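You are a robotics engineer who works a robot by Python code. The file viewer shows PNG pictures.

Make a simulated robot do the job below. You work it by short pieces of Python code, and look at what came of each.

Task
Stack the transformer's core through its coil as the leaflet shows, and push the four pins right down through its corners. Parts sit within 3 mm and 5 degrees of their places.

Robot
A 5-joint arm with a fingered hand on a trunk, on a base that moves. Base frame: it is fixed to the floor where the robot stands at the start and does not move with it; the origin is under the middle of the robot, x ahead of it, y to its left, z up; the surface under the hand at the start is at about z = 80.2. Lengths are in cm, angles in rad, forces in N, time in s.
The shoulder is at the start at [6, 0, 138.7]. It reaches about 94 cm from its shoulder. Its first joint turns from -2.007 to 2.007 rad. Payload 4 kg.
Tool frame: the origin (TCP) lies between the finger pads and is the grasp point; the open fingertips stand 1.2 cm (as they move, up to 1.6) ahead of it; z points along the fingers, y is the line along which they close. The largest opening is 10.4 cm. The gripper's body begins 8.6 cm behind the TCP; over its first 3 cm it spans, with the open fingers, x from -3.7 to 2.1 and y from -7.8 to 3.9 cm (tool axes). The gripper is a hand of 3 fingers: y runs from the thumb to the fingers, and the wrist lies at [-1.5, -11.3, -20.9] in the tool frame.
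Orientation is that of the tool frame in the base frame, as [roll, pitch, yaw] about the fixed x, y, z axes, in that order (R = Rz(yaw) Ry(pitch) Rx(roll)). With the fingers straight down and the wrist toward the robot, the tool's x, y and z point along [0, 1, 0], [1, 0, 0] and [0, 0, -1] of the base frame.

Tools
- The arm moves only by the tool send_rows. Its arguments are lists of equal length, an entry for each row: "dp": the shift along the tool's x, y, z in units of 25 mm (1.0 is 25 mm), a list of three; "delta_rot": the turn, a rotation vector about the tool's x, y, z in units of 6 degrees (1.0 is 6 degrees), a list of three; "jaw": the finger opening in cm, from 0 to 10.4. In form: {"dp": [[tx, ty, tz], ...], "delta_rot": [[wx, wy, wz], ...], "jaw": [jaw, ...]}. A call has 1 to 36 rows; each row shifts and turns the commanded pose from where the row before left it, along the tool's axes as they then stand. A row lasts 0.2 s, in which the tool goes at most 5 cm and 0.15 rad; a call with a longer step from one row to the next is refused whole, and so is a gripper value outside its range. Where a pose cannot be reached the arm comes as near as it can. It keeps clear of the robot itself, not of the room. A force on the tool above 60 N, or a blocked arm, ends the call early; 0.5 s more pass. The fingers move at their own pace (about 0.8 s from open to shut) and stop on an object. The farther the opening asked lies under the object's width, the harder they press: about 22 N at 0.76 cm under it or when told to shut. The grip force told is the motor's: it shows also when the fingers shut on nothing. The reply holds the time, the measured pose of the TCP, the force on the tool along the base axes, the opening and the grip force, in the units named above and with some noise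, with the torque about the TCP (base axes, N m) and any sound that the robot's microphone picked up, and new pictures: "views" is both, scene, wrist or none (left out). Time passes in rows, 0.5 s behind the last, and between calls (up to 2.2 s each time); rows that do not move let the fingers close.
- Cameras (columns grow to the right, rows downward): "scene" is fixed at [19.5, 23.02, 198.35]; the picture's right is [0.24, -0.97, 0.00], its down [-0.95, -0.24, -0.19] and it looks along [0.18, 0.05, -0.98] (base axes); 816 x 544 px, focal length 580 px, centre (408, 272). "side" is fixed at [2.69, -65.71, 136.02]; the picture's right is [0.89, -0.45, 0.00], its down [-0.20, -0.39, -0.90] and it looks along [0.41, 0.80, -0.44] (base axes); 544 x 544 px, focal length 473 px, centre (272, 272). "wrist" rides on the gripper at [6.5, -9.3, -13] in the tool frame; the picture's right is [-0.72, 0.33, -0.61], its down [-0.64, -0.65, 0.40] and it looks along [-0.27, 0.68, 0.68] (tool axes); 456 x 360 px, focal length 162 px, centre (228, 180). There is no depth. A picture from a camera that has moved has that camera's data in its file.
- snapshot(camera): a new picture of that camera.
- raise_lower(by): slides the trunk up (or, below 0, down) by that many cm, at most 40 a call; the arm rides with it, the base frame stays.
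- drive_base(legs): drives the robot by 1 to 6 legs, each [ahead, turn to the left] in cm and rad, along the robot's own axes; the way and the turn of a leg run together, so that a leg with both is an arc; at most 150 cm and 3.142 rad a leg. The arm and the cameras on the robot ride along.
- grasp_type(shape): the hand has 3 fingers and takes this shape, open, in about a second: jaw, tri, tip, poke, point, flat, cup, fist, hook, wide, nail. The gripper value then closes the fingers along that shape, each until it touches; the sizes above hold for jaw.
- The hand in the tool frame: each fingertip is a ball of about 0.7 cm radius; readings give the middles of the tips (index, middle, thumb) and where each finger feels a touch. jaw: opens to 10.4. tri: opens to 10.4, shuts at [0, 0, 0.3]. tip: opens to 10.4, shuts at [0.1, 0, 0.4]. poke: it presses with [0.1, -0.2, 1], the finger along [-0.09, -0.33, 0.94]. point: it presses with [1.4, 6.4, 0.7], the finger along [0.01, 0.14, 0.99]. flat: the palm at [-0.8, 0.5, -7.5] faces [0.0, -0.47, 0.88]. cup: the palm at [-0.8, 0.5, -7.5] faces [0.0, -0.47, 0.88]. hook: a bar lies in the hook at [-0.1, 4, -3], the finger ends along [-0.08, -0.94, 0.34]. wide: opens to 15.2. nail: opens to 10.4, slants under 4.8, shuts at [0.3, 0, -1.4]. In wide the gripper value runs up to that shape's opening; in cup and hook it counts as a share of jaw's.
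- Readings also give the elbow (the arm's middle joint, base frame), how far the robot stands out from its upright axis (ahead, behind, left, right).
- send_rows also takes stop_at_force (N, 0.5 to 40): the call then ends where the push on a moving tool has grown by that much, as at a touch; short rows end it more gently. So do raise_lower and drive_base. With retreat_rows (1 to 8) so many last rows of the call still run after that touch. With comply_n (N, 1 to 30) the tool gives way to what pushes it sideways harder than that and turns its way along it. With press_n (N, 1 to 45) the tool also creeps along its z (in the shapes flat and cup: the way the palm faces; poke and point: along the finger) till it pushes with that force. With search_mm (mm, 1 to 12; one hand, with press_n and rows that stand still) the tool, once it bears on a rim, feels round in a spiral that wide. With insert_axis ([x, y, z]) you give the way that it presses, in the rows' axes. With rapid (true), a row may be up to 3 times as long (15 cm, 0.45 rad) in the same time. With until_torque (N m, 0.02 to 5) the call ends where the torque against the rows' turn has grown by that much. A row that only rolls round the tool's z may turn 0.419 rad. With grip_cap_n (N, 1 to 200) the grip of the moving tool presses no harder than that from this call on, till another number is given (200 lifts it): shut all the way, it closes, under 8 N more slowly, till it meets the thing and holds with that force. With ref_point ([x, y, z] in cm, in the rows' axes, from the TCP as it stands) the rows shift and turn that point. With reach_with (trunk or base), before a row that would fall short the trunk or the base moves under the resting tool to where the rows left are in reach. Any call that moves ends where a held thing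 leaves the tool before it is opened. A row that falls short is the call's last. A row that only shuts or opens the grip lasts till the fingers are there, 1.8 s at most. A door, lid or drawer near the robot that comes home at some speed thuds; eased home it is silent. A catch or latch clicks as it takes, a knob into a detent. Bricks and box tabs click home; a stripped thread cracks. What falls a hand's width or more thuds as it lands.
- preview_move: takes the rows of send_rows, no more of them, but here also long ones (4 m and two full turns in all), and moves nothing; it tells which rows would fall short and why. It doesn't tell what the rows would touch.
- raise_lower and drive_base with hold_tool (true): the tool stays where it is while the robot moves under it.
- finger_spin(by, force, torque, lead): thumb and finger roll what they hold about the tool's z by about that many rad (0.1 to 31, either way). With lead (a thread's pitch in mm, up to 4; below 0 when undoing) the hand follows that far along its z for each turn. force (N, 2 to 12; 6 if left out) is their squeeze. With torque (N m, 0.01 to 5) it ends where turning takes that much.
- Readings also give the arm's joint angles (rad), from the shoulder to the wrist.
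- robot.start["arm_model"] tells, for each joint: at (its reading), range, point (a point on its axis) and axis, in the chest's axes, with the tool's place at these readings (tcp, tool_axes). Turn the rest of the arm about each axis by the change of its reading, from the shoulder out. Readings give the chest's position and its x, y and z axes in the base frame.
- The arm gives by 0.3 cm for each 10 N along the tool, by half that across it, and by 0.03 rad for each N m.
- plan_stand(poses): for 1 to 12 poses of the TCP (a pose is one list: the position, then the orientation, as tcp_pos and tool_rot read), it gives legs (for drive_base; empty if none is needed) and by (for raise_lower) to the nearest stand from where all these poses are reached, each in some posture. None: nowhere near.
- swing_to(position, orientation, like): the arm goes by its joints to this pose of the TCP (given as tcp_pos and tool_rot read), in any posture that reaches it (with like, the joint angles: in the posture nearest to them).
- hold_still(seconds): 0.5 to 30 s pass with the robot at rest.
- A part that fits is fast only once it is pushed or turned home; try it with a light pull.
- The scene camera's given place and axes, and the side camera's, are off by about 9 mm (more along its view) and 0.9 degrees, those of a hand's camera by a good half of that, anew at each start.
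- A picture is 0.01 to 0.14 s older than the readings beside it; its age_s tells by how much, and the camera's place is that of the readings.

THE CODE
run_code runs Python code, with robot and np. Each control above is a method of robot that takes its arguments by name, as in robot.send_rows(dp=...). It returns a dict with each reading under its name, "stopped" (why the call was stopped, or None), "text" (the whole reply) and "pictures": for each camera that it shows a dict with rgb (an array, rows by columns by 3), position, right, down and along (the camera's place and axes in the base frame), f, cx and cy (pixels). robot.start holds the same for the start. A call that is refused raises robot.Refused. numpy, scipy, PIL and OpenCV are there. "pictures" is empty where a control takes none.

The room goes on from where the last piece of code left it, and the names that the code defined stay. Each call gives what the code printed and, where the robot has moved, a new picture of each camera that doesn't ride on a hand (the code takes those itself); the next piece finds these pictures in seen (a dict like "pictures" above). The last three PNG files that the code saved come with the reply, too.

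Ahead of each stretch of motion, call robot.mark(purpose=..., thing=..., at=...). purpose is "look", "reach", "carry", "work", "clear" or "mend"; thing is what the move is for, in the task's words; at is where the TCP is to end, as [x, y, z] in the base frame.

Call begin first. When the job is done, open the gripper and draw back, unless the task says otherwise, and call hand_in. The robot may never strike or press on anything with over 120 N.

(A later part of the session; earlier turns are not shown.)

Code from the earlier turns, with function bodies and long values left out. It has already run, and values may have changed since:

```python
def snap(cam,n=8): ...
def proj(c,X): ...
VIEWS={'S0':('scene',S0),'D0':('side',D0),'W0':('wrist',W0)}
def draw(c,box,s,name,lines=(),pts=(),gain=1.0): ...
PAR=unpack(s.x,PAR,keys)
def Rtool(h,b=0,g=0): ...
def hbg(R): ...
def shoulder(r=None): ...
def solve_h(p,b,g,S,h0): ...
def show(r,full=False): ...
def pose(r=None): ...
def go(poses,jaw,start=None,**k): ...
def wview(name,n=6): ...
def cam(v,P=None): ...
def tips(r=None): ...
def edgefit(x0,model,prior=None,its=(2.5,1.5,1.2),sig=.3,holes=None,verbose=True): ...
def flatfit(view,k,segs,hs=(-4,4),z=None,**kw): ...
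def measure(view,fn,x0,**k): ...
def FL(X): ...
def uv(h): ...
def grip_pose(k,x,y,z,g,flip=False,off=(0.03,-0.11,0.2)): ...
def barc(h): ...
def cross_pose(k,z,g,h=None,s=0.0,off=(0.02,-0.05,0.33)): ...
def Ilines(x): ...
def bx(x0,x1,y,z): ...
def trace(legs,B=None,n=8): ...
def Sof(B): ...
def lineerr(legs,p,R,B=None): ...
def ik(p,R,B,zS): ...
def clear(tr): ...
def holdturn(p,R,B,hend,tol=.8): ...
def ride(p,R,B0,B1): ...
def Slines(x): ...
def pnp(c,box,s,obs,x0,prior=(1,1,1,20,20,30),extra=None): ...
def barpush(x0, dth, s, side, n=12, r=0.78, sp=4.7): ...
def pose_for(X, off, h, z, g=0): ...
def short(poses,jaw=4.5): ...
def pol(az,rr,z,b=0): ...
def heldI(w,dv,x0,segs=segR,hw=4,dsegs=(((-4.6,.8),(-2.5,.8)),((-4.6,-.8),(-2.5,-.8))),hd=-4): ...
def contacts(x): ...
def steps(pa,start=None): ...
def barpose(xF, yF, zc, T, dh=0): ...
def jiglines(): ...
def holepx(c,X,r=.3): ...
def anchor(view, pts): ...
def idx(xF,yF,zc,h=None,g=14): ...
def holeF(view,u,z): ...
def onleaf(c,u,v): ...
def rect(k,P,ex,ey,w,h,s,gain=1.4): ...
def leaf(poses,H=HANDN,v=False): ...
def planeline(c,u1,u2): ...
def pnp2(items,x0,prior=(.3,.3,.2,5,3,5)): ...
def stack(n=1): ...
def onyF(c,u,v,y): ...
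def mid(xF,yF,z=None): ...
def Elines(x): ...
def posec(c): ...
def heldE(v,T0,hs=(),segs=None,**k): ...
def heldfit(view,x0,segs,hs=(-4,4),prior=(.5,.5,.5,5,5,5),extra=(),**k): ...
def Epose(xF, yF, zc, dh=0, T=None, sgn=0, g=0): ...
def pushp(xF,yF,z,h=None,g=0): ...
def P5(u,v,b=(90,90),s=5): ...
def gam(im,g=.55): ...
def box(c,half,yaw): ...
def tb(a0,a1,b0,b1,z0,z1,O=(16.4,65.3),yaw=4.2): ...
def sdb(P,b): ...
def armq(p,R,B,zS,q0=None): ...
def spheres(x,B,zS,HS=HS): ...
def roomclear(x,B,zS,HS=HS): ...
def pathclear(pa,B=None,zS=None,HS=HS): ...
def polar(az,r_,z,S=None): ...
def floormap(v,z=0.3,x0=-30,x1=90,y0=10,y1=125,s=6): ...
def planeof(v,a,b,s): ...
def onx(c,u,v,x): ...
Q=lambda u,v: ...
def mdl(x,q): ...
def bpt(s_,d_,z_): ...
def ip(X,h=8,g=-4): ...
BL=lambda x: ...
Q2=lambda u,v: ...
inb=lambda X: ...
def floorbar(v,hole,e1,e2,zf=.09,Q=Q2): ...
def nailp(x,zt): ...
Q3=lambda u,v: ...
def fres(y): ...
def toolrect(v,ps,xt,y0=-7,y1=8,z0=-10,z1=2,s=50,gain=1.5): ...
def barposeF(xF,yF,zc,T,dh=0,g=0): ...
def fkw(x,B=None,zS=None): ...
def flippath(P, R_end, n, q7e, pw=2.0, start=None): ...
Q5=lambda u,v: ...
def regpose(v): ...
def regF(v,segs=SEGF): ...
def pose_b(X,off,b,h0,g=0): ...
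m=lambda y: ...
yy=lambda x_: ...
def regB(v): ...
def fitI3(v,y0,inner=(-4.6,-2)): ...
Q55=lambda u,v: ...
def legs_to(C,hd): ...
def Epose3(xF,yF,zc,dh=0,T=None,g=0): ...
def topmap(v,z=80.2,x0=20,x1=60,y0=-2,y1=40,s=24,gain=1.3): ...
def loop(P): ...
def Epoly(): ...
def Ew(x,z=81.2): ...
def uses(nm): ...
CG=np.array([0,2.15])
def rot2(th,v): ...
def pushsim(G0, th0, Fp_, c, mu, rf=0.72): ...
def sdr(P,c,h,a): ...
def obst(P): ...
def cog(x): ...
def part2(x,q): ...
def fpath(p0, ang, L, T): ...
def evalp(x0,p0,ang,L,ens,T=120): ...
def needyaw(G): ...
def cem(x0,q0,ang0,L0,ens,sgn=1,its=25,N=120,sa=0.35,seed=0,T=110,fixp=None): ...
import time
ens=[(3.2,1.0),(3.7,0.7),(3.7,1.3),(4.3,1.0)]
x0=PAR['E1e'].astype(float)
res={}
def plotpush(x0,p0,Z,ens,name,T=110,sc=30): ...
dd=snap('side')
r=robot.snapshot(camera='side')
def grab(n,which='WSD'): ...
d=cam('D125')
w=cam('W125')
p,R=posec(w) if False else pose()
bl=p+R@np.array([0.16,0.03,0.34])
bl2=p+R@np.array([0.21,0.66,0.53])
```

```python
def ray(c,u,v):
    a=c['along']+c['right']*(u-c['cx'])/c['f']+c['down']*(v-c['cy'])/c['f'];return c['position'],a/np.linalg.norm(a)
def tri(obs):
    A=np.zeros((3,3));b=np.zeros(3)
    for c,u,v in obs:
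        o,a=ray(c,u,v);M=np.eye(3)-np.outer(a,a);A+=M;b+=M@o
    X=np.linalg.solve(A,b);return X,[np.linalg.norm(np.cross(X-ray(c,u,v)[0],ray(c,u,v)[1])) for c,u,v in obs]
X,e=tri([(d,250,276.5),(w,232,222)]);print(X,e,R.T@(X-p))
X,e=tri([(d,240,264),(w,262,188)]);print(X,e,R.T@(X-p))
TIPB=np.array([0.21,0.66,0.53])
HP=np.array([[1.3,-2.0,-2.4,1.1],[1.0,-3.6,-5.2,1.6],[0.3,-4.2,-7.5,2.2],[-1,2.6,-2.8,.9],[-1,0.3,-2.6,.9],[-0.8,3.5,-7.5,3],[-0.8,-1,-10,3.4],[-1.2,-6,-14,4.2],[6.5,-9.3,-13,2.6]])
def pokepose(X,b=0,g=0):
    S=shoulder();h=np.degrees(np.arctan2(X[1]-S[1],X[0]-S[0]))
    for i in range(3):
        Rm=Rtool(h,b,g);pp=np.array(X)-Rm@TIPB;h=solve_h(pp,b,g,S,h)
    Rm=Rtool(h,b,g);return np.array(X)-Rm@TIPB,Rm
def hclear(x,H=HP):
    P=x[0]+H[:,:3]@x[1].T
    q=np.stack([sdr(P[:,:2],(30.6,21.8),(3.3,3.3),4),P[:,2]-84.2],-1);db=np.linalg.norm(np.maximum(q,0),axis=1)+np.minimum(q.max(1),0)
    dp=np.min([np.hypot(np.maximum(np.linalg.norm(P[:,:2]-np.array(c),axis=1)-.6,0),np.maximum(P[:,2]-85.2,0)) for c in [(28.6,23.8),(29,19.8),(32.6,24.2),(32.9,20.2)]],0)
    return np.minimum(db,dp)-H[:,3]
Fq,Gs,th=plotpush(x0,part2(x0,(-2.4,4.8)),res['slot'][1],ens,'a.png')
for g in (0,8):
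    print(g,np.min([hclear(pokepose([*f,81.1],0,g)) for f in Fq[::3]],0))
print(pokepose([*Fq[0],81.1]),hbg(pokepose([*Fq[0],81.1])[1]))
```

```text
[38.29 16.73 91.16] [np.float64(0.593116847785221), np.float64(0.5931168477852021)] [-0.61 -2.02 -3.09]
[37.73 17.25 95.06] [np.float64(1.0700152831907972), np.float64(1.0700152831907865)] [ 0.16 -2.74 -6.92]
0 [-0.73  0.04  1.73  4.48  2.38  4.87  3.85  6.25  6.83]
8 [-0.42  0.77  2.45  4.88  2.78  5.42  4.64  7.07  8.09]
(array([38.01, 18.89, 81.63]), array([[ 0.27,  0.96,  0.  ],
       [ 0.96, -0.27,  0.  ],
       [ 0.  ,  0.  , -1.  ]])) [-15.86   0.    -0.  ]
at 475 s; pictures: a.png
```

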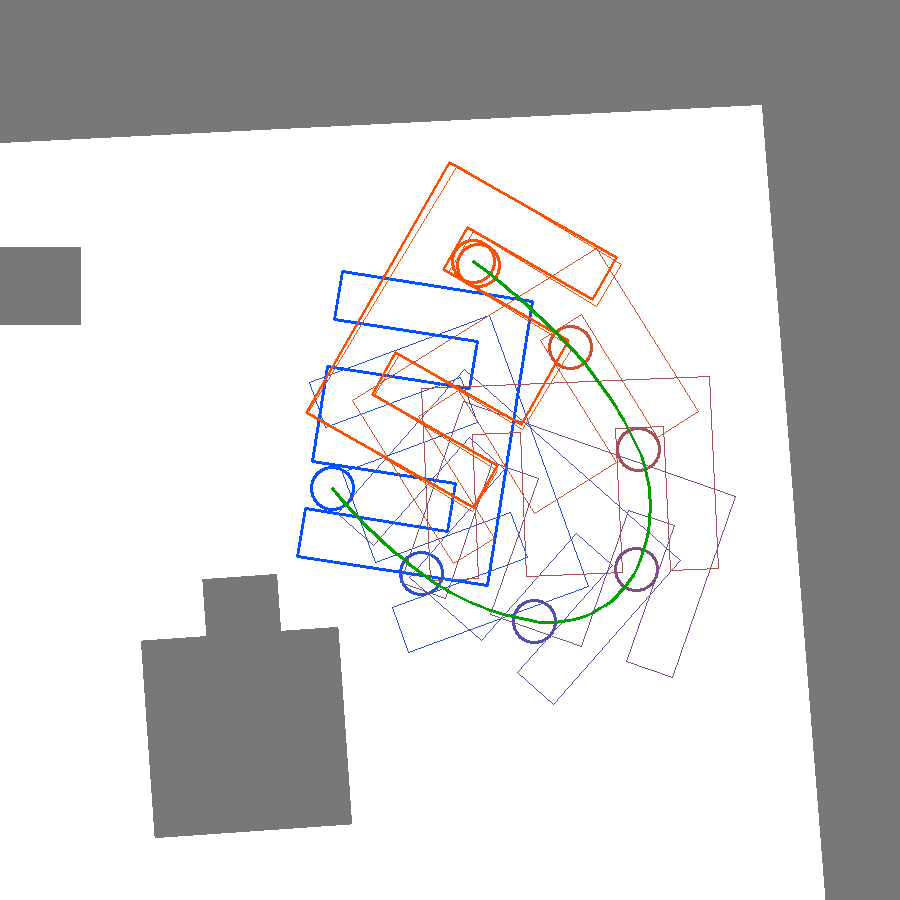

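```python
HP[0]=[0.7,-2.5,-2.85,1.15];HP[1]=[0.8,-3.5,-5.3,1.6]
GP=8
_p,_R=pokepose([37.5,17,81.1],0,GP);OFF=_p+HP[:3,:3]@_R.T-np.array([37.5,17,81.1]);print(OFF)
def hcl2(Fq):
    out=[]
    for o,rr in zip(OFF,HP[:3,3]):
        P=Fq+o[:2];z=81.1+o[2]
        db=np.hypot(np.maximum(sdr(P,(30.6,21.8),(3.3,3.3),4),0),max(z-84.2,0))
        dp=np.hypot(np.maximum(np.linalg.norm(P-np.array((32.9,20.2)),axis=-1)-.6,0),max(z-85.2,0))
        out.append(np.minimum(db,dp)-rr)
    return np.minimum.reduce(out)
def cem(x0,q0,ang0,L0,ens,sgn=1,its=25,N=120,sa=0.35,seed=0,T=110,fixp=None,lim0=0.8,xmax=42.8):
    rg=np.random.default_rng(seed);mu_=np.r_[ang0,L0];sd=np.r_[np.full(len(ang0),sa),L0*0.12];p=part2(x0,q0) if fixp is None else fixp
    best=None
    for k in range(its):
        Z=mu_+sd*rg.standard_normal((N,len(mu_)));Z[0]=mu_
        if best is not None: Z[1]=best[1]
        Fq,Gs,th,cl=evalp(x0,np.tile(p,(N,1)),Z[:,:-1],np.abs(Z[:,-1]),ens,T)
        e=th[:,:,-1]-(needyaw(Gs[:,:,-1])-(0 if sgn>0 else 360))
        lim=np.minimum(1.5,lim0+0.12*np.arange(cl.shape[2]))
        cost=(e**2).mean(1)**.5/10+(np.maximum(lim-cl,0)**2).max(2).mean(1)*8+np.abs(Z[:,-1])*0.05+(np.diff(Z[:,:-1],2,axis=1)**2).sum(1)*0.15+np.maximum(1.6-obst(Fq).min(1),0)*3+np.maximum(1.0-hcl2(Fq).min(1),0)*6+np.maximum(Gs[:,:,-1,0].mean(1)-xmax,0)*0.5
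        o=np.argsort(cost);el=Z[o[:N//7]];mu_=el.mean(0);sd=0.6*sd+0.4*el.std(0)*1.15
        if best is None or cost[o[0]]<=best[0]: best=(cost[o[0]],Z[o[0]].copy(),e[o[0]],cl[o[0]].min(1),Gs[o[0],:,-1],hcl2(Fq[o[0]]).min())
    return best
for ys in (4.8,4.0,3.0):
    b=res['s%.1f'%ys]=cem(x0,(-2.4,ys),np.radians([245,235,240,280,340,385,405,420]),25,ens,its=40,sa=0.3)
    print(ys,round(b[0],2),np.degrees(b[1][:-1]).round(),b[1][-1].round(1),b[2],b[3],b[4].mean(0),b[5])
_=plotpush(x0,part2(x0,(-2.4,4.8)),res['s4.8'][1],ens,'a.png');_=plotpush(x0,part2(x0,(-2.4,4.0)),res['s4.0'][1],ens,'b.png')
```

```text
[[-2.38  1.29  3.79]
 [-2.97  1.58  6.35]
 [-3.49  1.22  8.63]]
4.8 7.27 [259. 223. 205. 291. 362. 378. 399. 430.] 27.5 [ 14.91  -5.91  -2.74 -30.3 ] [0.86 0.76 0.92 0.9 ] [42.7  14.52] 0.508005604336607
4.0 6.72 [256. 217. 209. 299. 359. 376. 399. 424.] 26.0 [  8.81 -12.48  -9.39 -36.94] [0.75 0.68 0.8  0.74] [42.79 14.12] 0.6600310371623204
3.0 5.81 [245. 202. 209. 319. 362. 376. 402. 430.] 28.2 [ 17.04  -3.47  -1.26 -29.39] [0.64 0.62 0.71 0.77] [42.8  14.61] 0.8185834089618025
at 475 s; pictures: a.png, b.png
```

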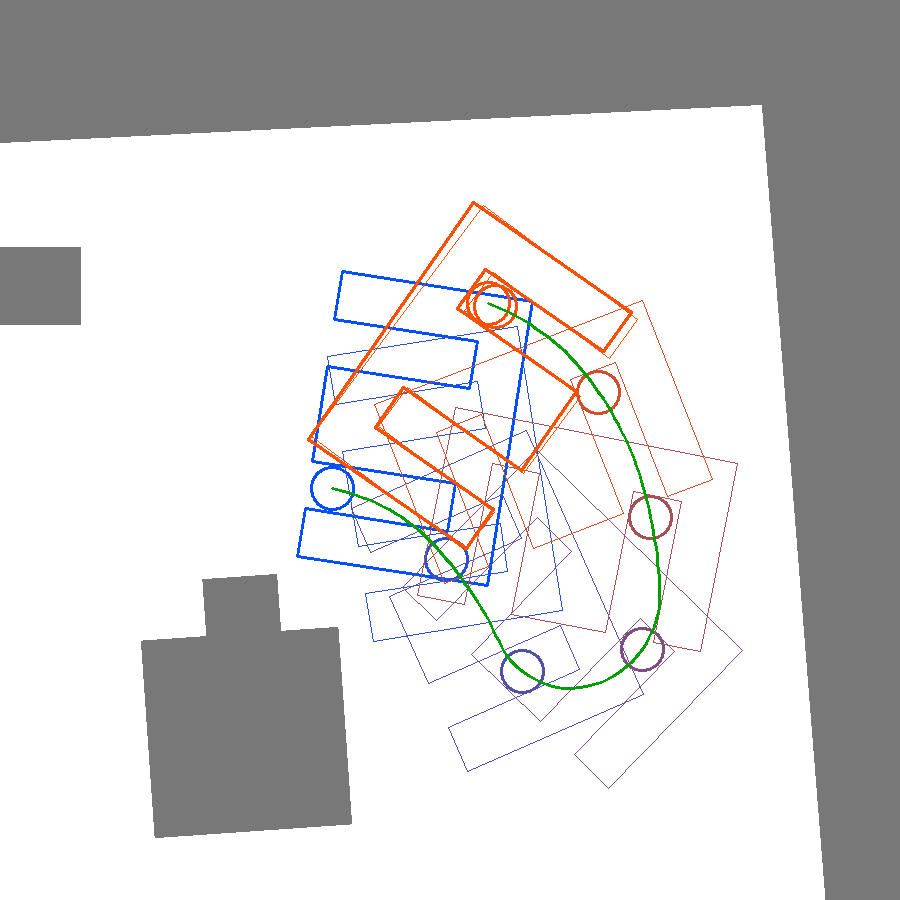

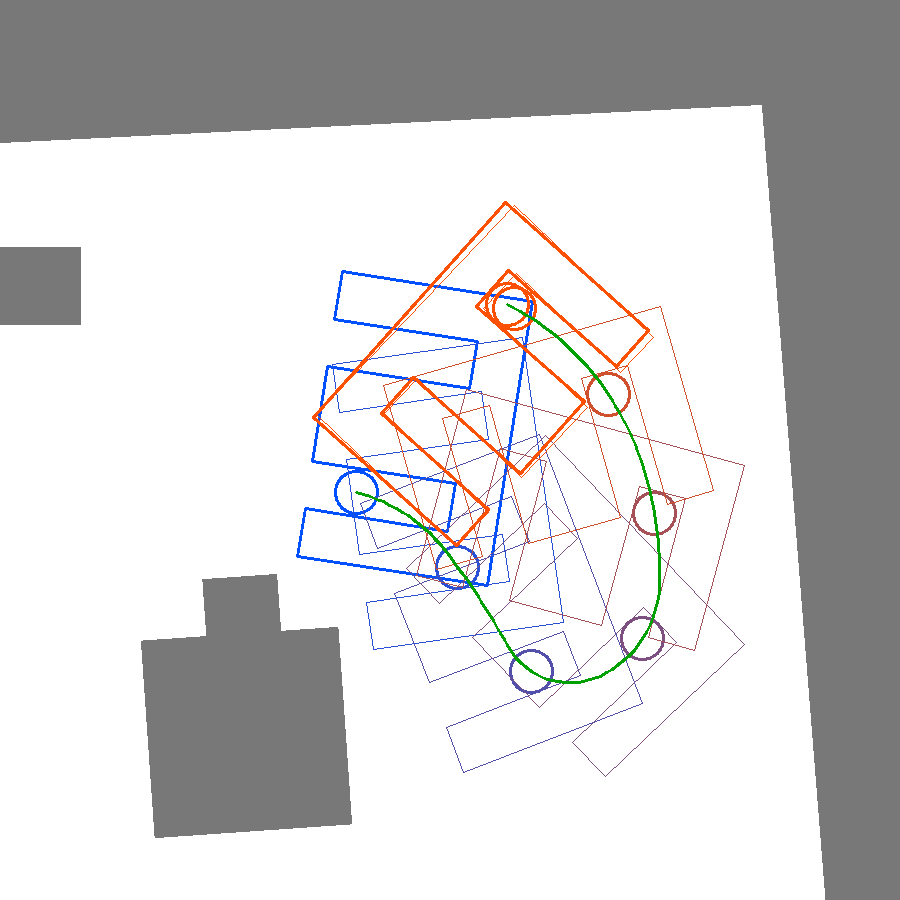

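```python
t0=time.time()
def rep(k):
    b=res[k];print(k,round(b[0],2),np.degrees(b[1][:-1]).round(),b[1][-1].round(1),b[2],b[3],b[4].mean(0),round(b[5],2))
res['a']=cem(x0,(-2.4,3.0),np.radians([255,235,225,250,320,360,385,405,420]),26,ens,its=45,sa=0.3,xmax=44.4);rep('a')
res['b']=cem(x0,(2.4,4.8),np.radians([-30,-70,-110,-150,-175,-195,-215,-250,-290]),33,ens,sgn=-1,its=45,sa=0.3,xmax=44.4,T=130);rep('b')
print(time.time()-t0)
_=plotpush(x0,part2(x0,(-2.4,3.0)),res['a'][1],ens,'a.png');_=plotpush(x0,part2(x0,(2.4,4.8)),res['b'][1],ens,'b.png')
```

```text
a 5.28 [246. 206. 191. 283. 350. 368. 379. 392. 408.] 29.4 [ 12.83  -3.82  -1.75 -25.64] [0.63 0.67 0.69 0.76] [44.31 13.69] 0.83
b 6.21 [  -6.  -54.  -88. -118. -160. -195. -204. -237. -275.] 24.7 [15.82 47.62 46.24 68.82] [1.38 1.43 1.42 1.43] [37.34 14.65] 1.62
26.17647957801819
at 475 s; pictures: a.png, b.png
```

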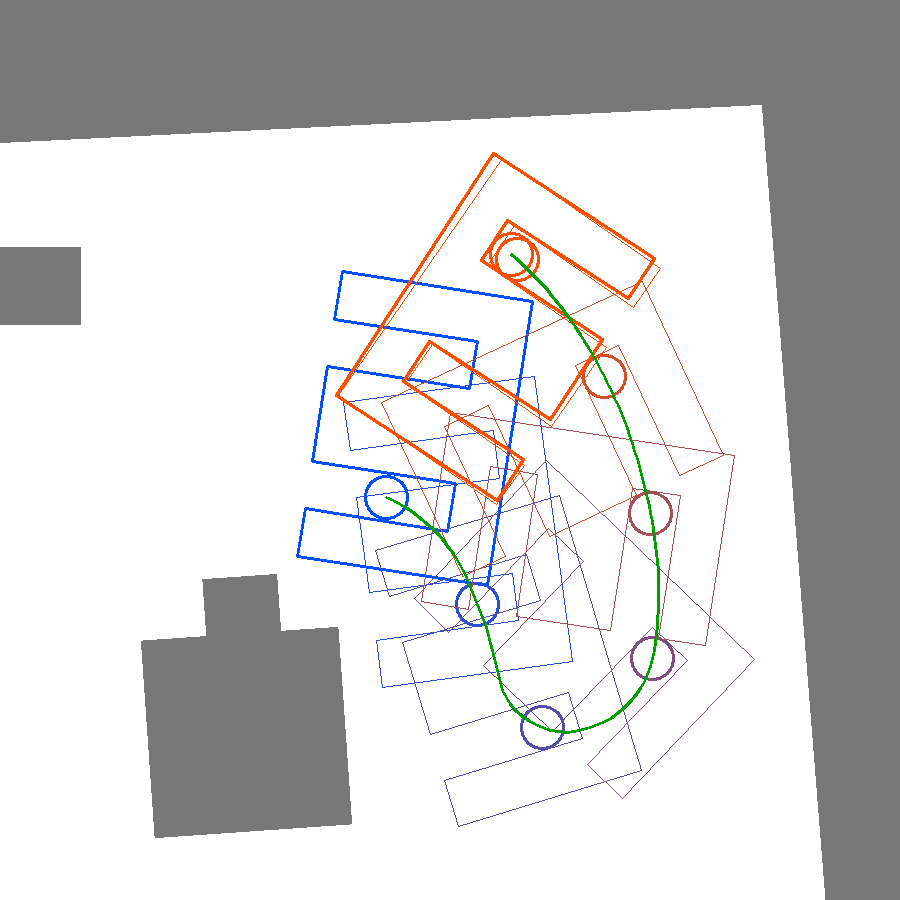

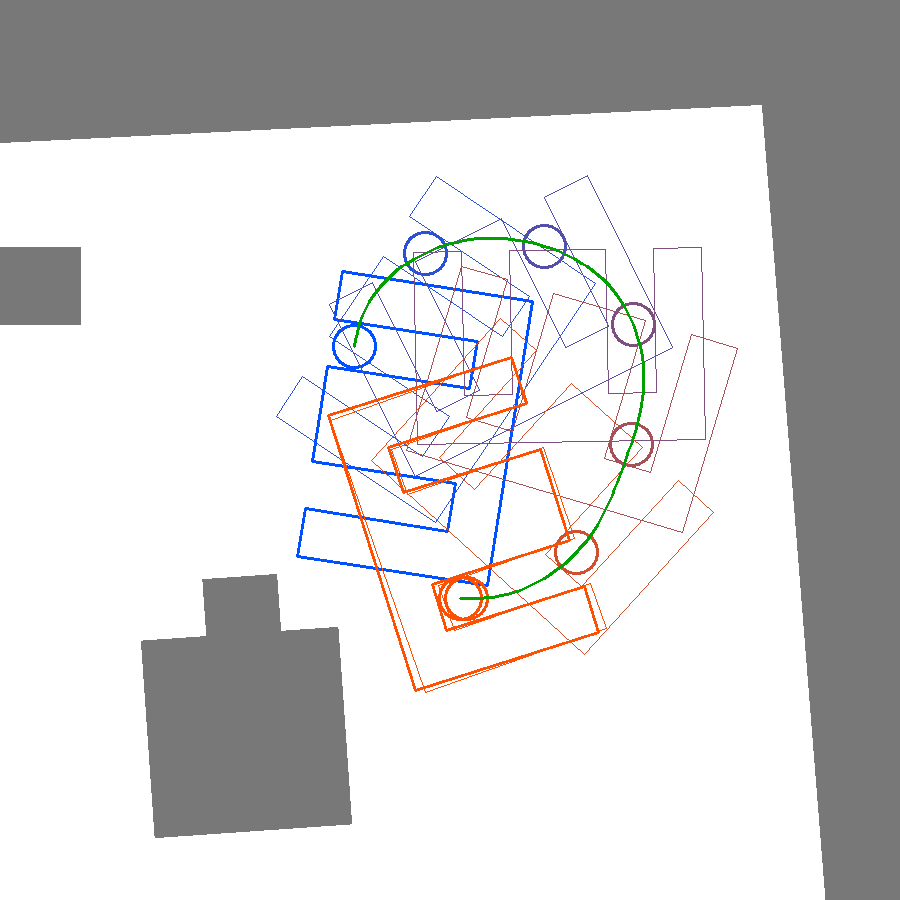

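```python
t0=time.time()
ens=[(3.2,1.0),(3.7,0.65),(3.7,1.4),(4.3,1.0)]
res['c']=cem(x0,(4.1,6.45),np.radians([-62,-85,-110,-140,-165,-183,-197,-212,-230]),29,ens,sgn=-1,its=40,sa=0.2,xmax=44.4,T=130);rep('c')
res['d']=cem(x0,(2.4,5.2),np.radians([-10,-60,-100,-140,-170,-185,-200,-230,-280]),34,ens,sgn=-1,its=40,sa=0.2,xmax=44.4,T=140,seed=3);rep('d')
print(time.time()-t0)
_=plotpush(x0,part2(x0,(4.1,6.45)),res['c'][1],ens,'a.png');_=plotpush(x0,part2(x0,(2.4,5.2)),res['d'][1],ens,'b.png')
```

```text
c 2.38 [ -58.  -85. -113. -142. -164. -180. -192. -201. -209.] 29.9 [-8.91 -0.81 -0.62 15.08] [1.22 1.2  1.23 1.25] [29.81 11.43] 6.57
d 5.68 [  -2.  -54.  -89. -129. -168. -189. -191. -245. -317.] 27.0 [ 2.06 42.17 22.12 65.34] [1.41 1.31 1.42 1.42] [37.   14.17] 1.66
27.795114517211914
at 475 s; pictures: a.png, b.png
```

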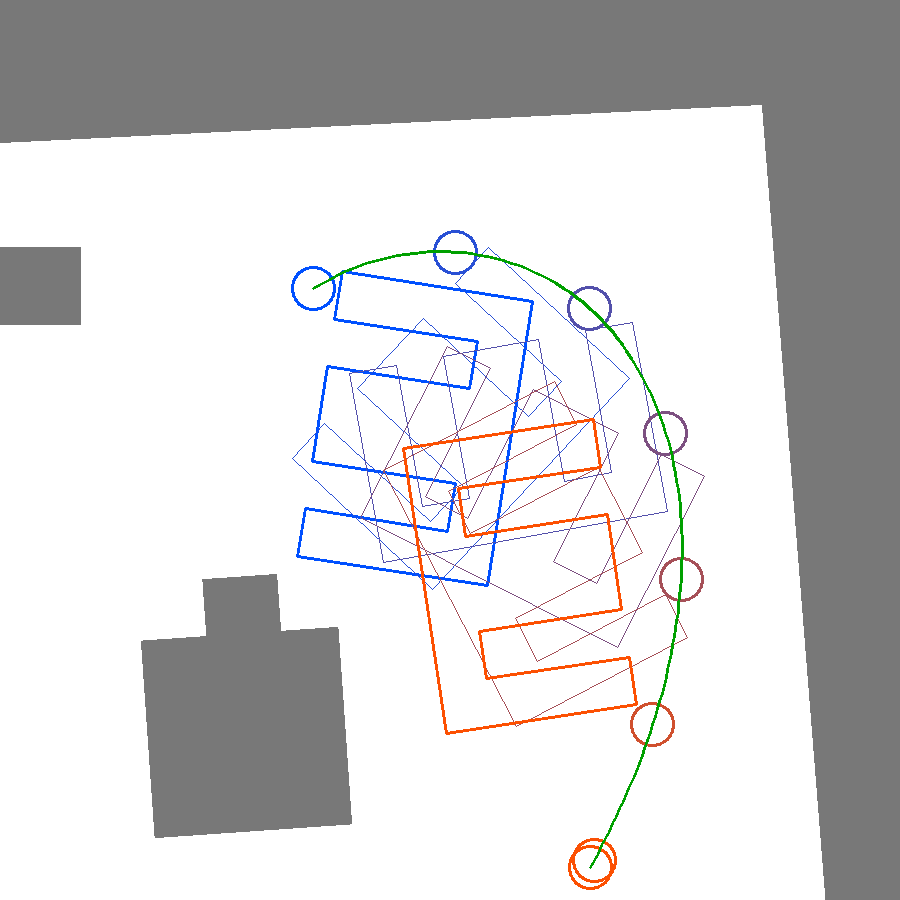

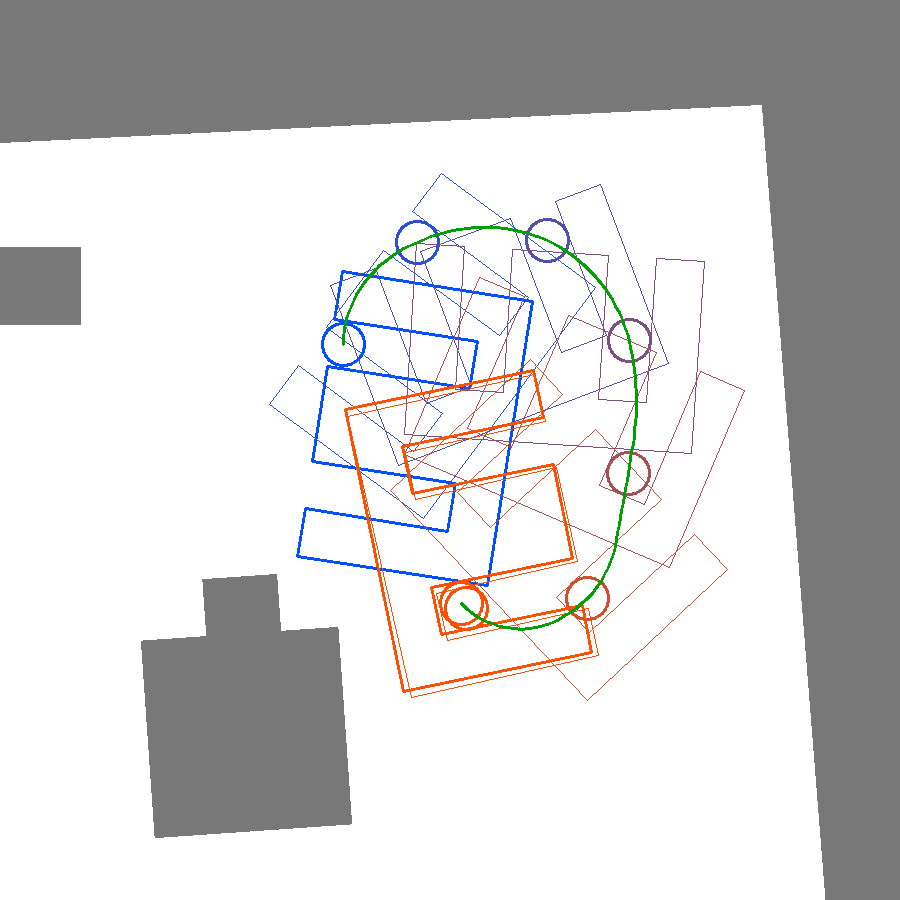

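```python
def cem2(x0,p,ang0,L0,ens,tgt=None,Gt=None,wG=0.3,its=25,N=120,sa=0.25,seed=0,T=110,lim0=0.8):
    rg=np.random.default_rng(seed);mu_=np.r_[ang0,L0];sd=np.r_[np.full(len(ang0),sa),L0*0.12];best=None
    for k in range(its):
        Z=mu_+sd*rg.standard_normal((N,len(mu_)));Z[0]=mu_
        if best is not None: Z[1]=best[1]
        Fq,Gs,th,cl=evalp(x0,np.tile(p,(N,1)),Z[:,:-1],np.abs(Z[:,-1]),ens,T)
        e=th[:,:,-1]-((needyaw(Gs[:,:,-1])-360) if tgt is None else tgt)
        lim=np.minimum(1.7,lim0+0.15*np.arange(cl.shape[2]))
        cost=(e**2).mean(1)**.5/10+(np.maximum(lim-cl,0)**2).max(2).mean(1)*8+np.abs(Z[:,-1])*0.05+(np.diff(Z[:,:-1],2,axis=1)**2).sum(1)*0.3+np.maximum(1.6-obst(Fq).min(1),0)*3+np.maximum(1.2-hcl2(Fq).min(1),0)*6
        if Gt is not None: cost+=wG*np.linalg.norm(Gs[:,:,-1].mean(1)-Gt,axis=1)
        o=np.argsort(cost);el=Z[o[:N//7]];mu_=el.mean(0);sd=0.6*sd+0.4*el.std(0)*1.15
        if best is None or cost[o[0]]<=best[0]: best=(cost[o[0]],Z[o[0]].copy(),e[o[0]],cl[o[0]].min(1),Gs[o[0],:,-1],hcl2(Fq[o[0]]).min())
    return best
p1=part2(x0,(2.4,4.9))
res['e']=cem2(x0,p1,np.radians([-10,-55,-92,-130,-165,-195,-230]),22,ens,tgt=-152,Gt=np.array([39.5,15]),its=35);rep('e')
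Fq,Gs,th=plotpush(x0,p1,res['e'][1],ens,'a.png')
def fromG(G,t): return np.r_[G-rot2(np.radians(t),CG),t]
x1=fromG(Gs[1,-1],th[1,-1]);print(x1,Fq[-1])
p2=part2(x1,(-4.2,-1.7))
res['f']=cem2(x1,p2,np.radians([-35,-65,-95]),8,ens,its=20,T=50,lim0=1.2);rep('f')
_=plotpush(x1,p2,res['f'][1],ens,'b.png',T=50)
```

```text
e 2.83 [ -19.  -59.  -96. -145. -200. -231. -252.] 21.8 [-14.01   5.07   4.19  27.32] [1.47 1.46 1.46 1.46] [39.31 15.09] 2.09
[  38.22   16.89 -146.93] [37.11 14.34]
f 0.76 [-34. -49. -67.] 9.7 [-1.96  2.48 -2.74  3.48] [2.07 2.45 2.44 2.68] [41.19 12.57] 3.42
at 475 s; pictures: a.png, b.png
```

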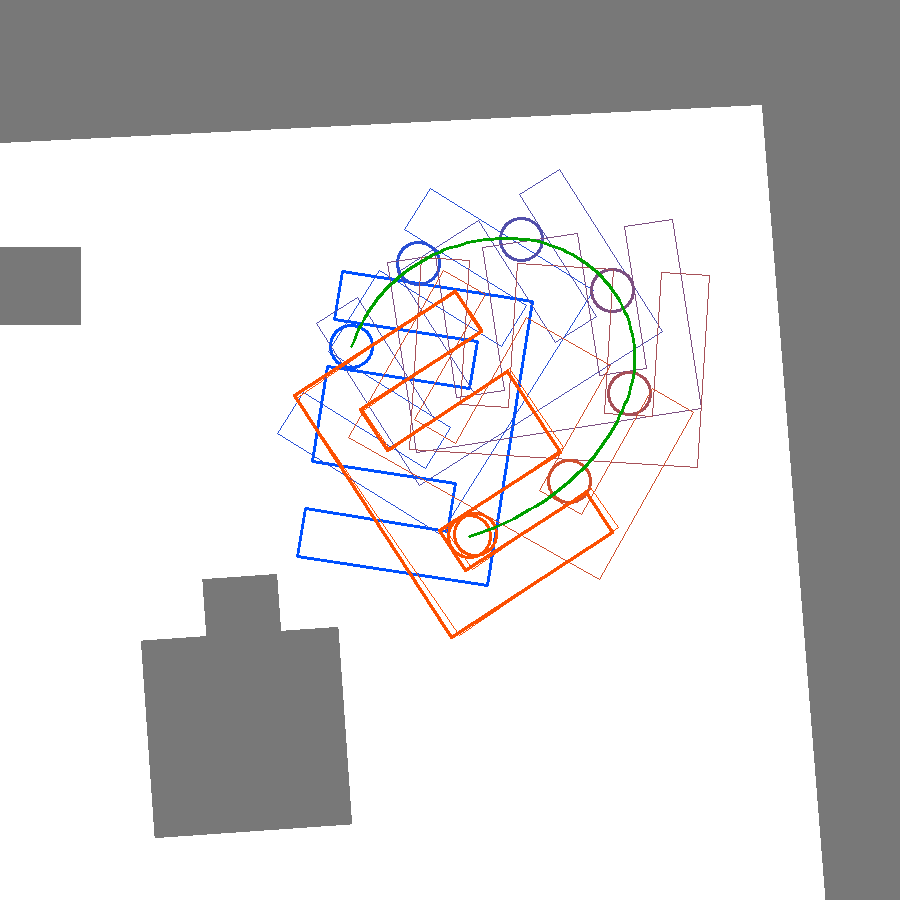

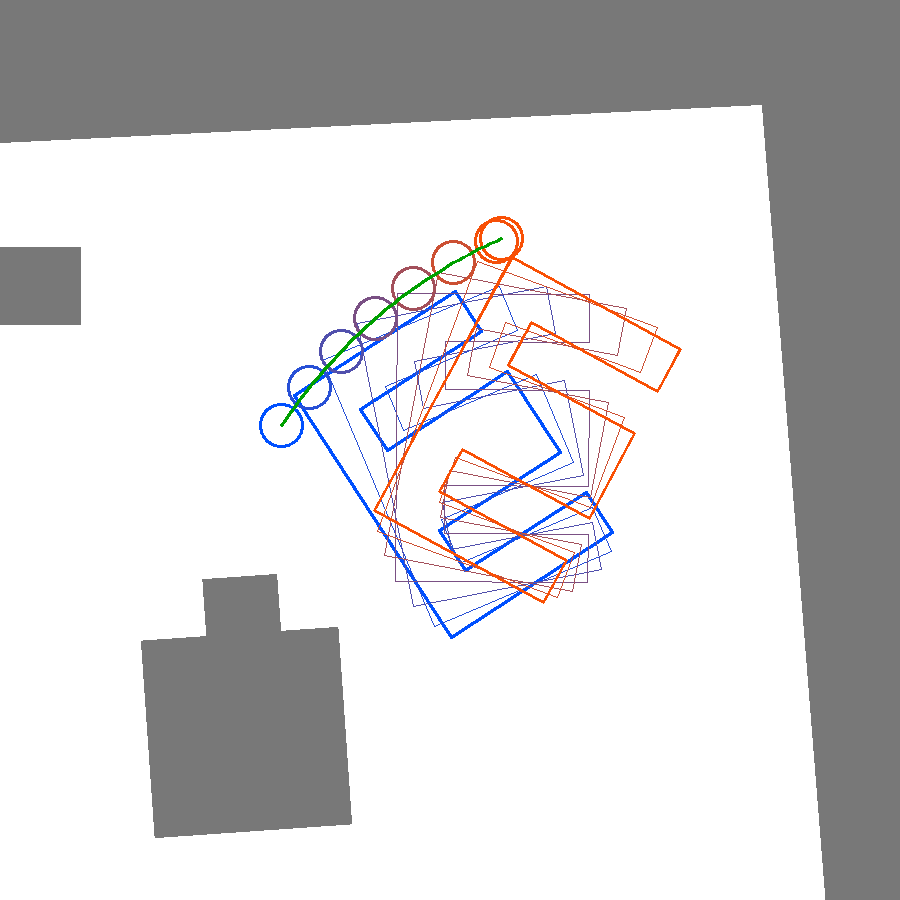

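```python
print(np.min([hclear(pokepose([*f,81.1],0,0)) for f in Fq[::3]],0))
pe=pokepose([*p1,82.6])
robot.mark(purpose='mend',thing='last E plate: fingertip into its slot to turn it on the table',at=list(np.round(pokepose([*p1,81.1])[0],2)))
p,R=pose();h0,b0,g0=hbg(R)
X0=p+R@TIPB;X1=np.array([*p1,82.6])
pa=[]
for s in (0.2,0.45,0.7,0.88,1.0):
    X=X0+(X1-X0)*np.array([min(1,s*1.15),min(1,s*1.15),s])
    pa.append(pokepose(X,b0*(1-min(1,s*1.15)),0))
print([hbg(a[1]).round(1) for a in pa])
r=go(pa,0.0)
print(r['fingertips'],tips(r)[0],p1)
```

```text
[1.89 2.11 3.17 6.89 5.14 6.78 5.55 6.79 6.83]
[array([-26.2,   6.8,  -0. ]), array([-22.1,   4.2,  -0. ]), array([-18. ,   1.7,  -0. ]), array([-15.3,   0. ,  -0. ]), array([-15.3,   0. ,  -0. ])]
stop: None | t 476.6 tcp [42.69, 18.15, 83.16] hbg [-15.4    0.06   0.15] F [-0.6, 0.4, -0.4] T [0.0, 0.02, 0.01] open 0.0 grip 0.1
   q [-1.176, 1.251, 0.0, 1.417, 0.0, -0.171, -0.002] base [-19.94, 39.82, -1.443] S [-19.55  33.68 126.8 ] tips [[0.23, 0.05, 0.32], [-0.83, -0.39, -4.71], [0.58, -0.32, -4.12]] {"joints allow a turn about the tool's z of": [0.0, 0.0]}
   err pos [-0.08 -0.09  0.03] rot(deg) [ 0.09  0.13 -0.15] con 0.0004
[[0.23, 0.05, 0.32], [-0.83, -0.39, -4.71], [0.58, -0.32, -4.12]] [42.8  18.36 82.84] [43.46 18.27]
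at 477 s; pictures: scene, side
```

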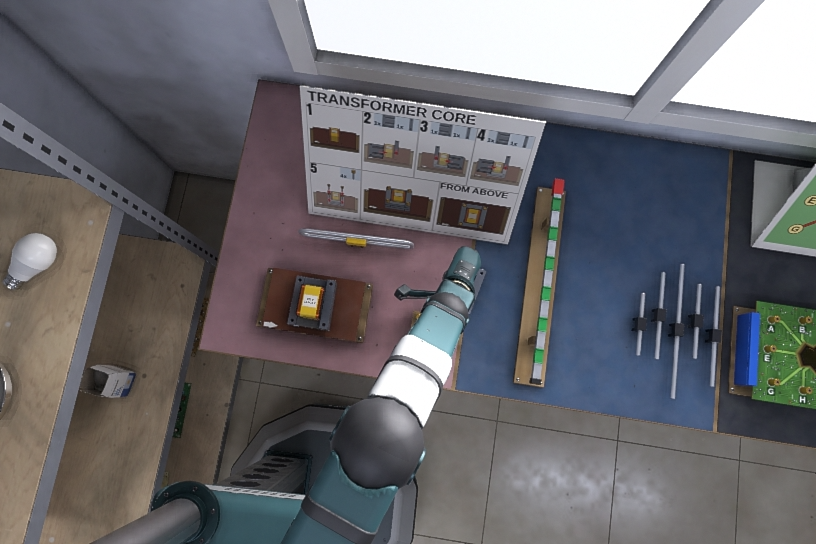

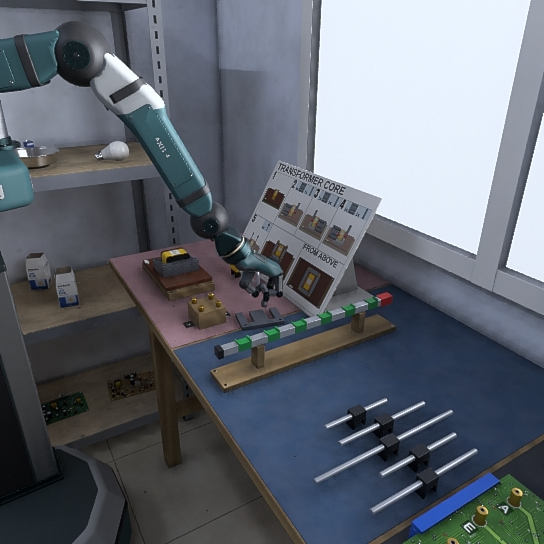

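```python
TIPB=np.array([0.22,0.04,0.33])
grab(126,'WD')
w=cam('W126');d=cam('D126')
draw(w,(130,160,300,340),6,'a.png',lines=[Ew(x0)],pts=[tips()[0],[*p1,81.1]],gain=1.2)
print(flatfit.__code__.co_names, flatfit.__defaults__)
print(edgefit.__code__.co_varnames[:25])
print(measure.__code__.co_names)
```

```text
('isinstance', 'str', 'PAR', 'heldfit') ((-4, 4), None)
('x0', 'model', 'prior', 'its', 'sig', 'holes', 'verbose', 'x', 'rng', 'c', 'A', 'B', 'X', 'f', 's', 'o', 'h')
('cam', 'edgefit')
at 477 s; pictures: a.png
```

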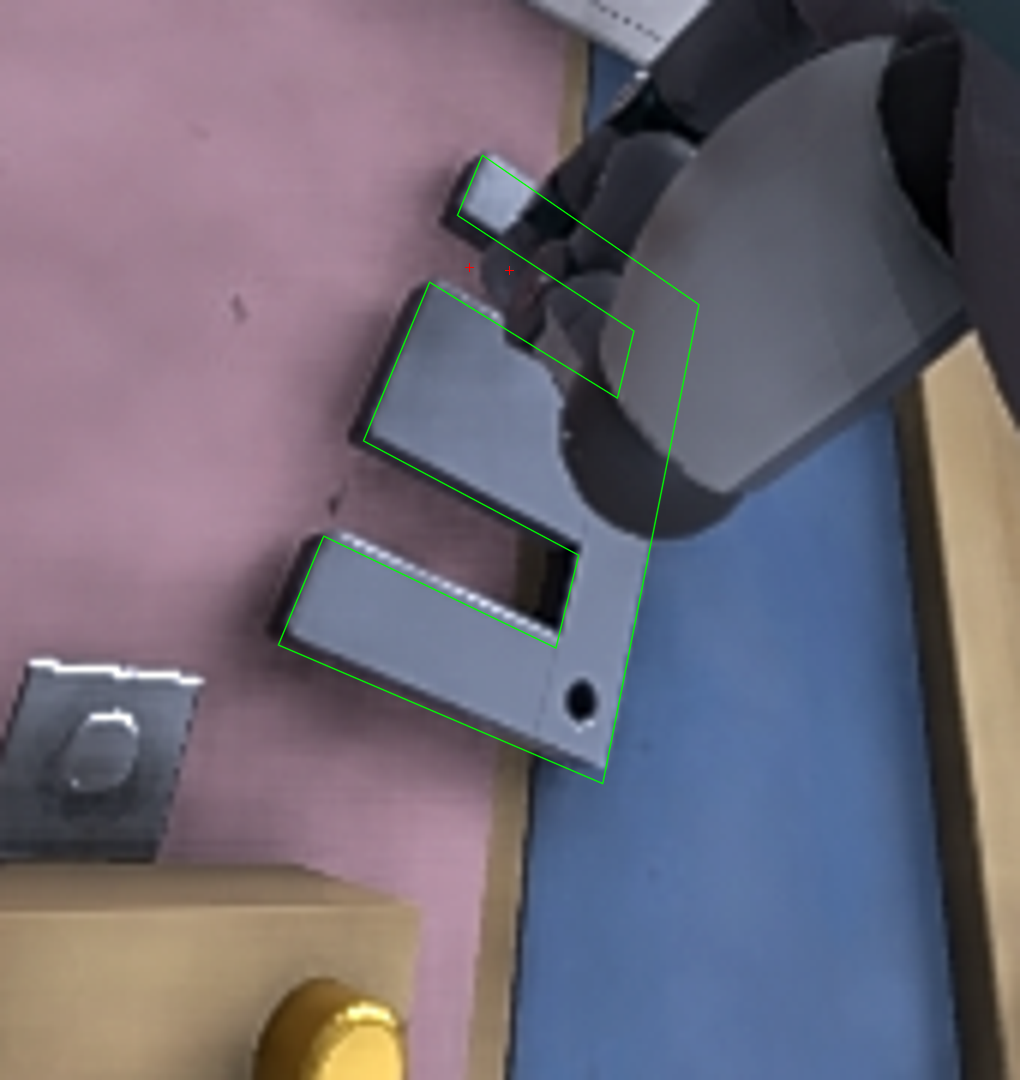

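```python
dx=np.array([0.1,0.0])
pa=[pokepose([*(p1+dx*1+np.array([-0.12,0.02])),82.1]),pokepose([*(p1+dx),81.7]),pokepose([*(p1+dx),81.35]),pokepose([*(p1+dx),81.12])]
r=go(pa,0.0,stop_at_force=3.0)
ok=r['stopped'] is None and abs(tips(r)[0][2]-81.12)<0.25
print(ok,tips(r)[0])
if ok:
    Fq1=Fq+dx
    idxs=list(range(4,57,4))
    pa=[pokepose([*Fq1[i],81.12]) for i in idxs]
    robot.mark(purpose='mend',thing='last E plate: swing it round on the table with the fingertip',at=list(np.round(pa[-1][0],2)))
    r=go(pa,0.0,stop_at_force=9.0)
    print(tips(r)[0],Fq1[idxs[-1]],th[:,idxs[-1]])
    grab(127,'WD');w=cam('W127');d=cam('D127')
    xs=[fromG(Gs[j,idxs[-1]]+dx,th[j,idxs[-1]]) for j in (0,1,3)]
    draw(w,(110,120,330,340),4,'a.png',lines=[Ew(xs[1])],gain=1.2)
    draw(d,(200,260,340,360),7,'b.png',lines=[Ew(xs[1])],gain=1.4)
```

```text
stop: None | t 478.1 tcp [43.47, 17.98, 81.51] hbg [-15.4    0.06   0.15] F [-0.4, 0.5, -0.4] T [-0.02, -0.01, -0.02] open 0.0 grip 0.0
   q [-1.178, 1.309, 0.0, 1.346, 0.0, -0.157, 0.002] base [-19.94, 39.82, -1.443] S [-19.55  33.69 126.8 ] tips [[0.23, 0.05, 0.32], [-0.83, -0.39, -4.71], [0.58, -0.32, -4.12]] {"joints allow a turn about the tool's z of": [0.0, 0.0]}
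   err pos [ 0.   -0.09  0.06] rot(deg) [ 0.09  0.13 -0.16] con 0.0
True [43.58 18.19 81.19]
stop: None | t 483.1 tcp [45.19, 9.4, 81.46] hbg [-21.7    0.    -0.26] F [1.2, 1.5, 0.1] T [-0.02, 0.0, -0.01] open 0.0 grip 0.1
   q [-1.063, 1.395, 0.0, 1.131, 0.0, -0.037, -0.003] base [-19.94, 39.82, -1.443] S [-19.53  33.69 126.8 ] tips [[0.12, 0.39, 0.44], [-0.83, -0.39, -4.71], [0.58, -0.32, -4.12]] {'touch': [[-0.35, 0.07, 0.38], None, None], "joints allow a turn about the tool's z of": [0.0, 0.0]}
   err pos [0.23 0.24 0.01] rot(deg) [-0.1  -0.24  0.36] con 0.0014
[45.6   9.37 81.02] [45.08  9.35] [-96.36 -83.1  -87.29 -71.8 ]
at 483 s; pictures: scene, side, a.png, b.png
```

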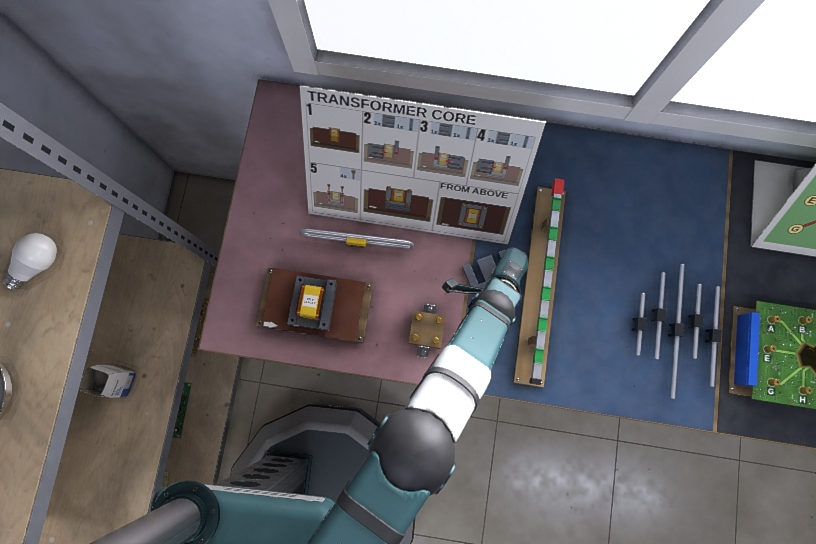

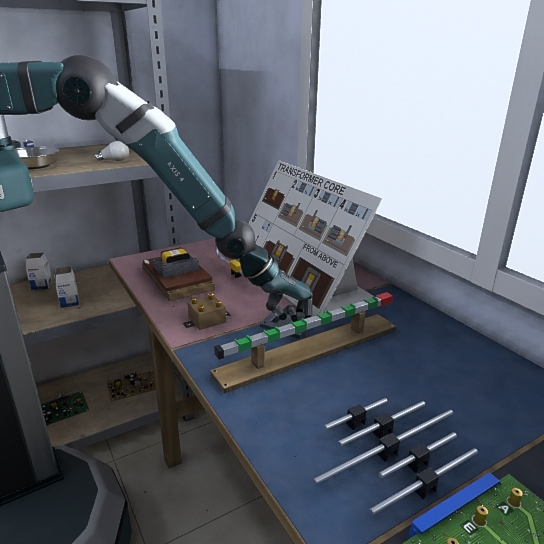

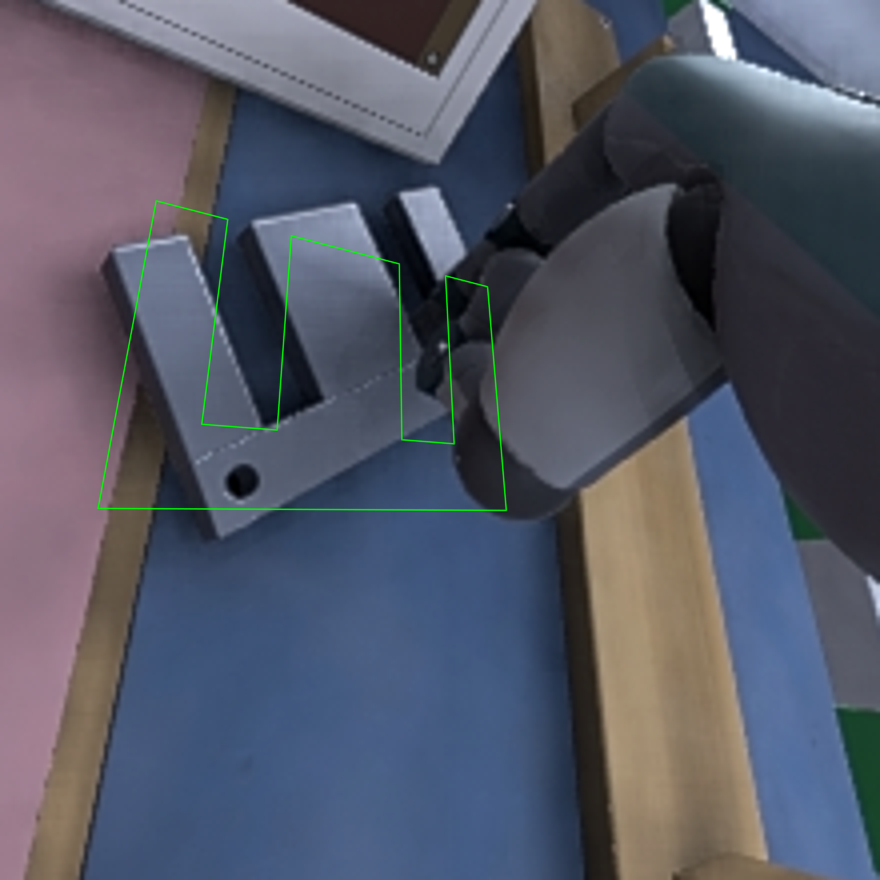

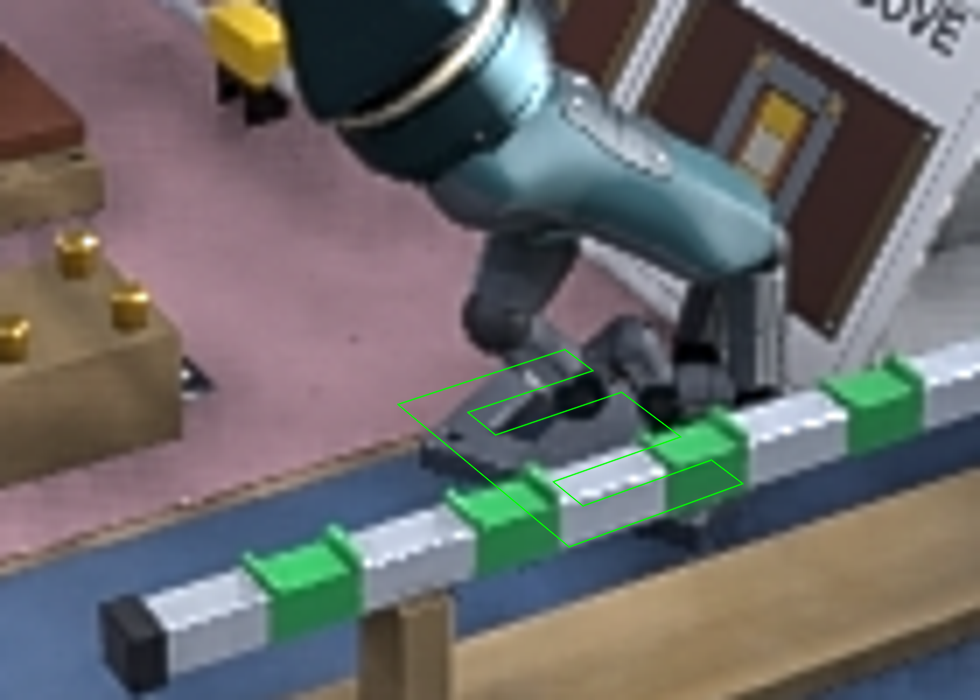

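```python
from scipy.optimize import least_squares
def fitpts(c,obs,xi,z=81.2):
    f=lambda x:np.concatenate([proj(c,np.r_[part2(x,q),z]).ravel()[:2]-np.array(uv) for q,uv in obs])
    s=least_squares(f,xi);print(s.x,'rms px',np.sqrt(np.mean(s.fun**2)));return s.x
U=lambda a,b,o=(110,120),s=4:(o[0]+a/s-0.0,o[1]+b/s-0.0)
obs=[((-4,0),U(242,481)),((-4.8,-.8),U(224,536)),((-4.8,5.6),U(113,249)),((-3.2,5.6),U(187,236)),((-1.6,5.6),U(250,224)),((1.6,5.6),U(357,203)),((3.2,5.6),U(396,194)),((4.8,5.6),U(436,186))]
x2=fitpts(w,obs,[42,11,-58]);PAR['E1f']=x2
print(cog(x2),rot2(-np.radians(x2[2]),tips()[0][:2]-x2[:2]))
draw(w,(110,120,330,340),4,'a.png',lines=[Ew(x2)],gain=1.2)
# calibrate
pth=Fq1[:57].copy();dirs=np.gradient(pth,axis=0);dirs/=np.linalg.norm(dirs,axis=1)[:,None]
pth=pth-dirs*np.minimum(np.arange(57)*0.2,0.45)[:,None]
cs,ms=np.meshgrid(np.arange(3,6.1,.25),[0.3,0.45,0.6,0.8,1,1.3,1.6]);cs=cs.ravel();ms=ms.ravel()
xx=x0+np.r_[dx,0]
G_,t_=pushsim(np.tile(cog(xx),(len(cs),1)),np.full(len(cs),np.radians(xx[2])),np.tile(pth,(len(cs),1,1)),cs,ms)
er=np.linalg.norm(G_[:,-1]-cog(x2),axis=1)+abs(np.degrees(t_[:,-1])-x2[2])/10
for i in np.argsort(er)[:8]: print(cs[i],ms[i],G_[i,-1],np.degrees(t_[i,-1]).round(1),er[i].round(2))
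```

```text
[ 43.14  10.24 -55.67] rms px 0.7135738346059888
[44.91 11.45] [2.11 1.54]
4.5 0.3 [44.53 11.95] -54.0 0.79
4.25 0.3 [44.6  11.98] -58.3 0.86
4.5 0.45 [44.29 11.78] -58.2 0.95
4.75 0.45 [44.41 11.89] -52.8 0.95
4.75 0.6 [44.07 11.64] -56.7 0.96
5.0 0.8 [43.84 11.48] -55.2 1.12
4.75 0.3 [44.4  11.87] -50.7 1.15
5.0 0.6 [44.17 11.72] -51.9 1.16
at 483 s; pictures: a.png
```

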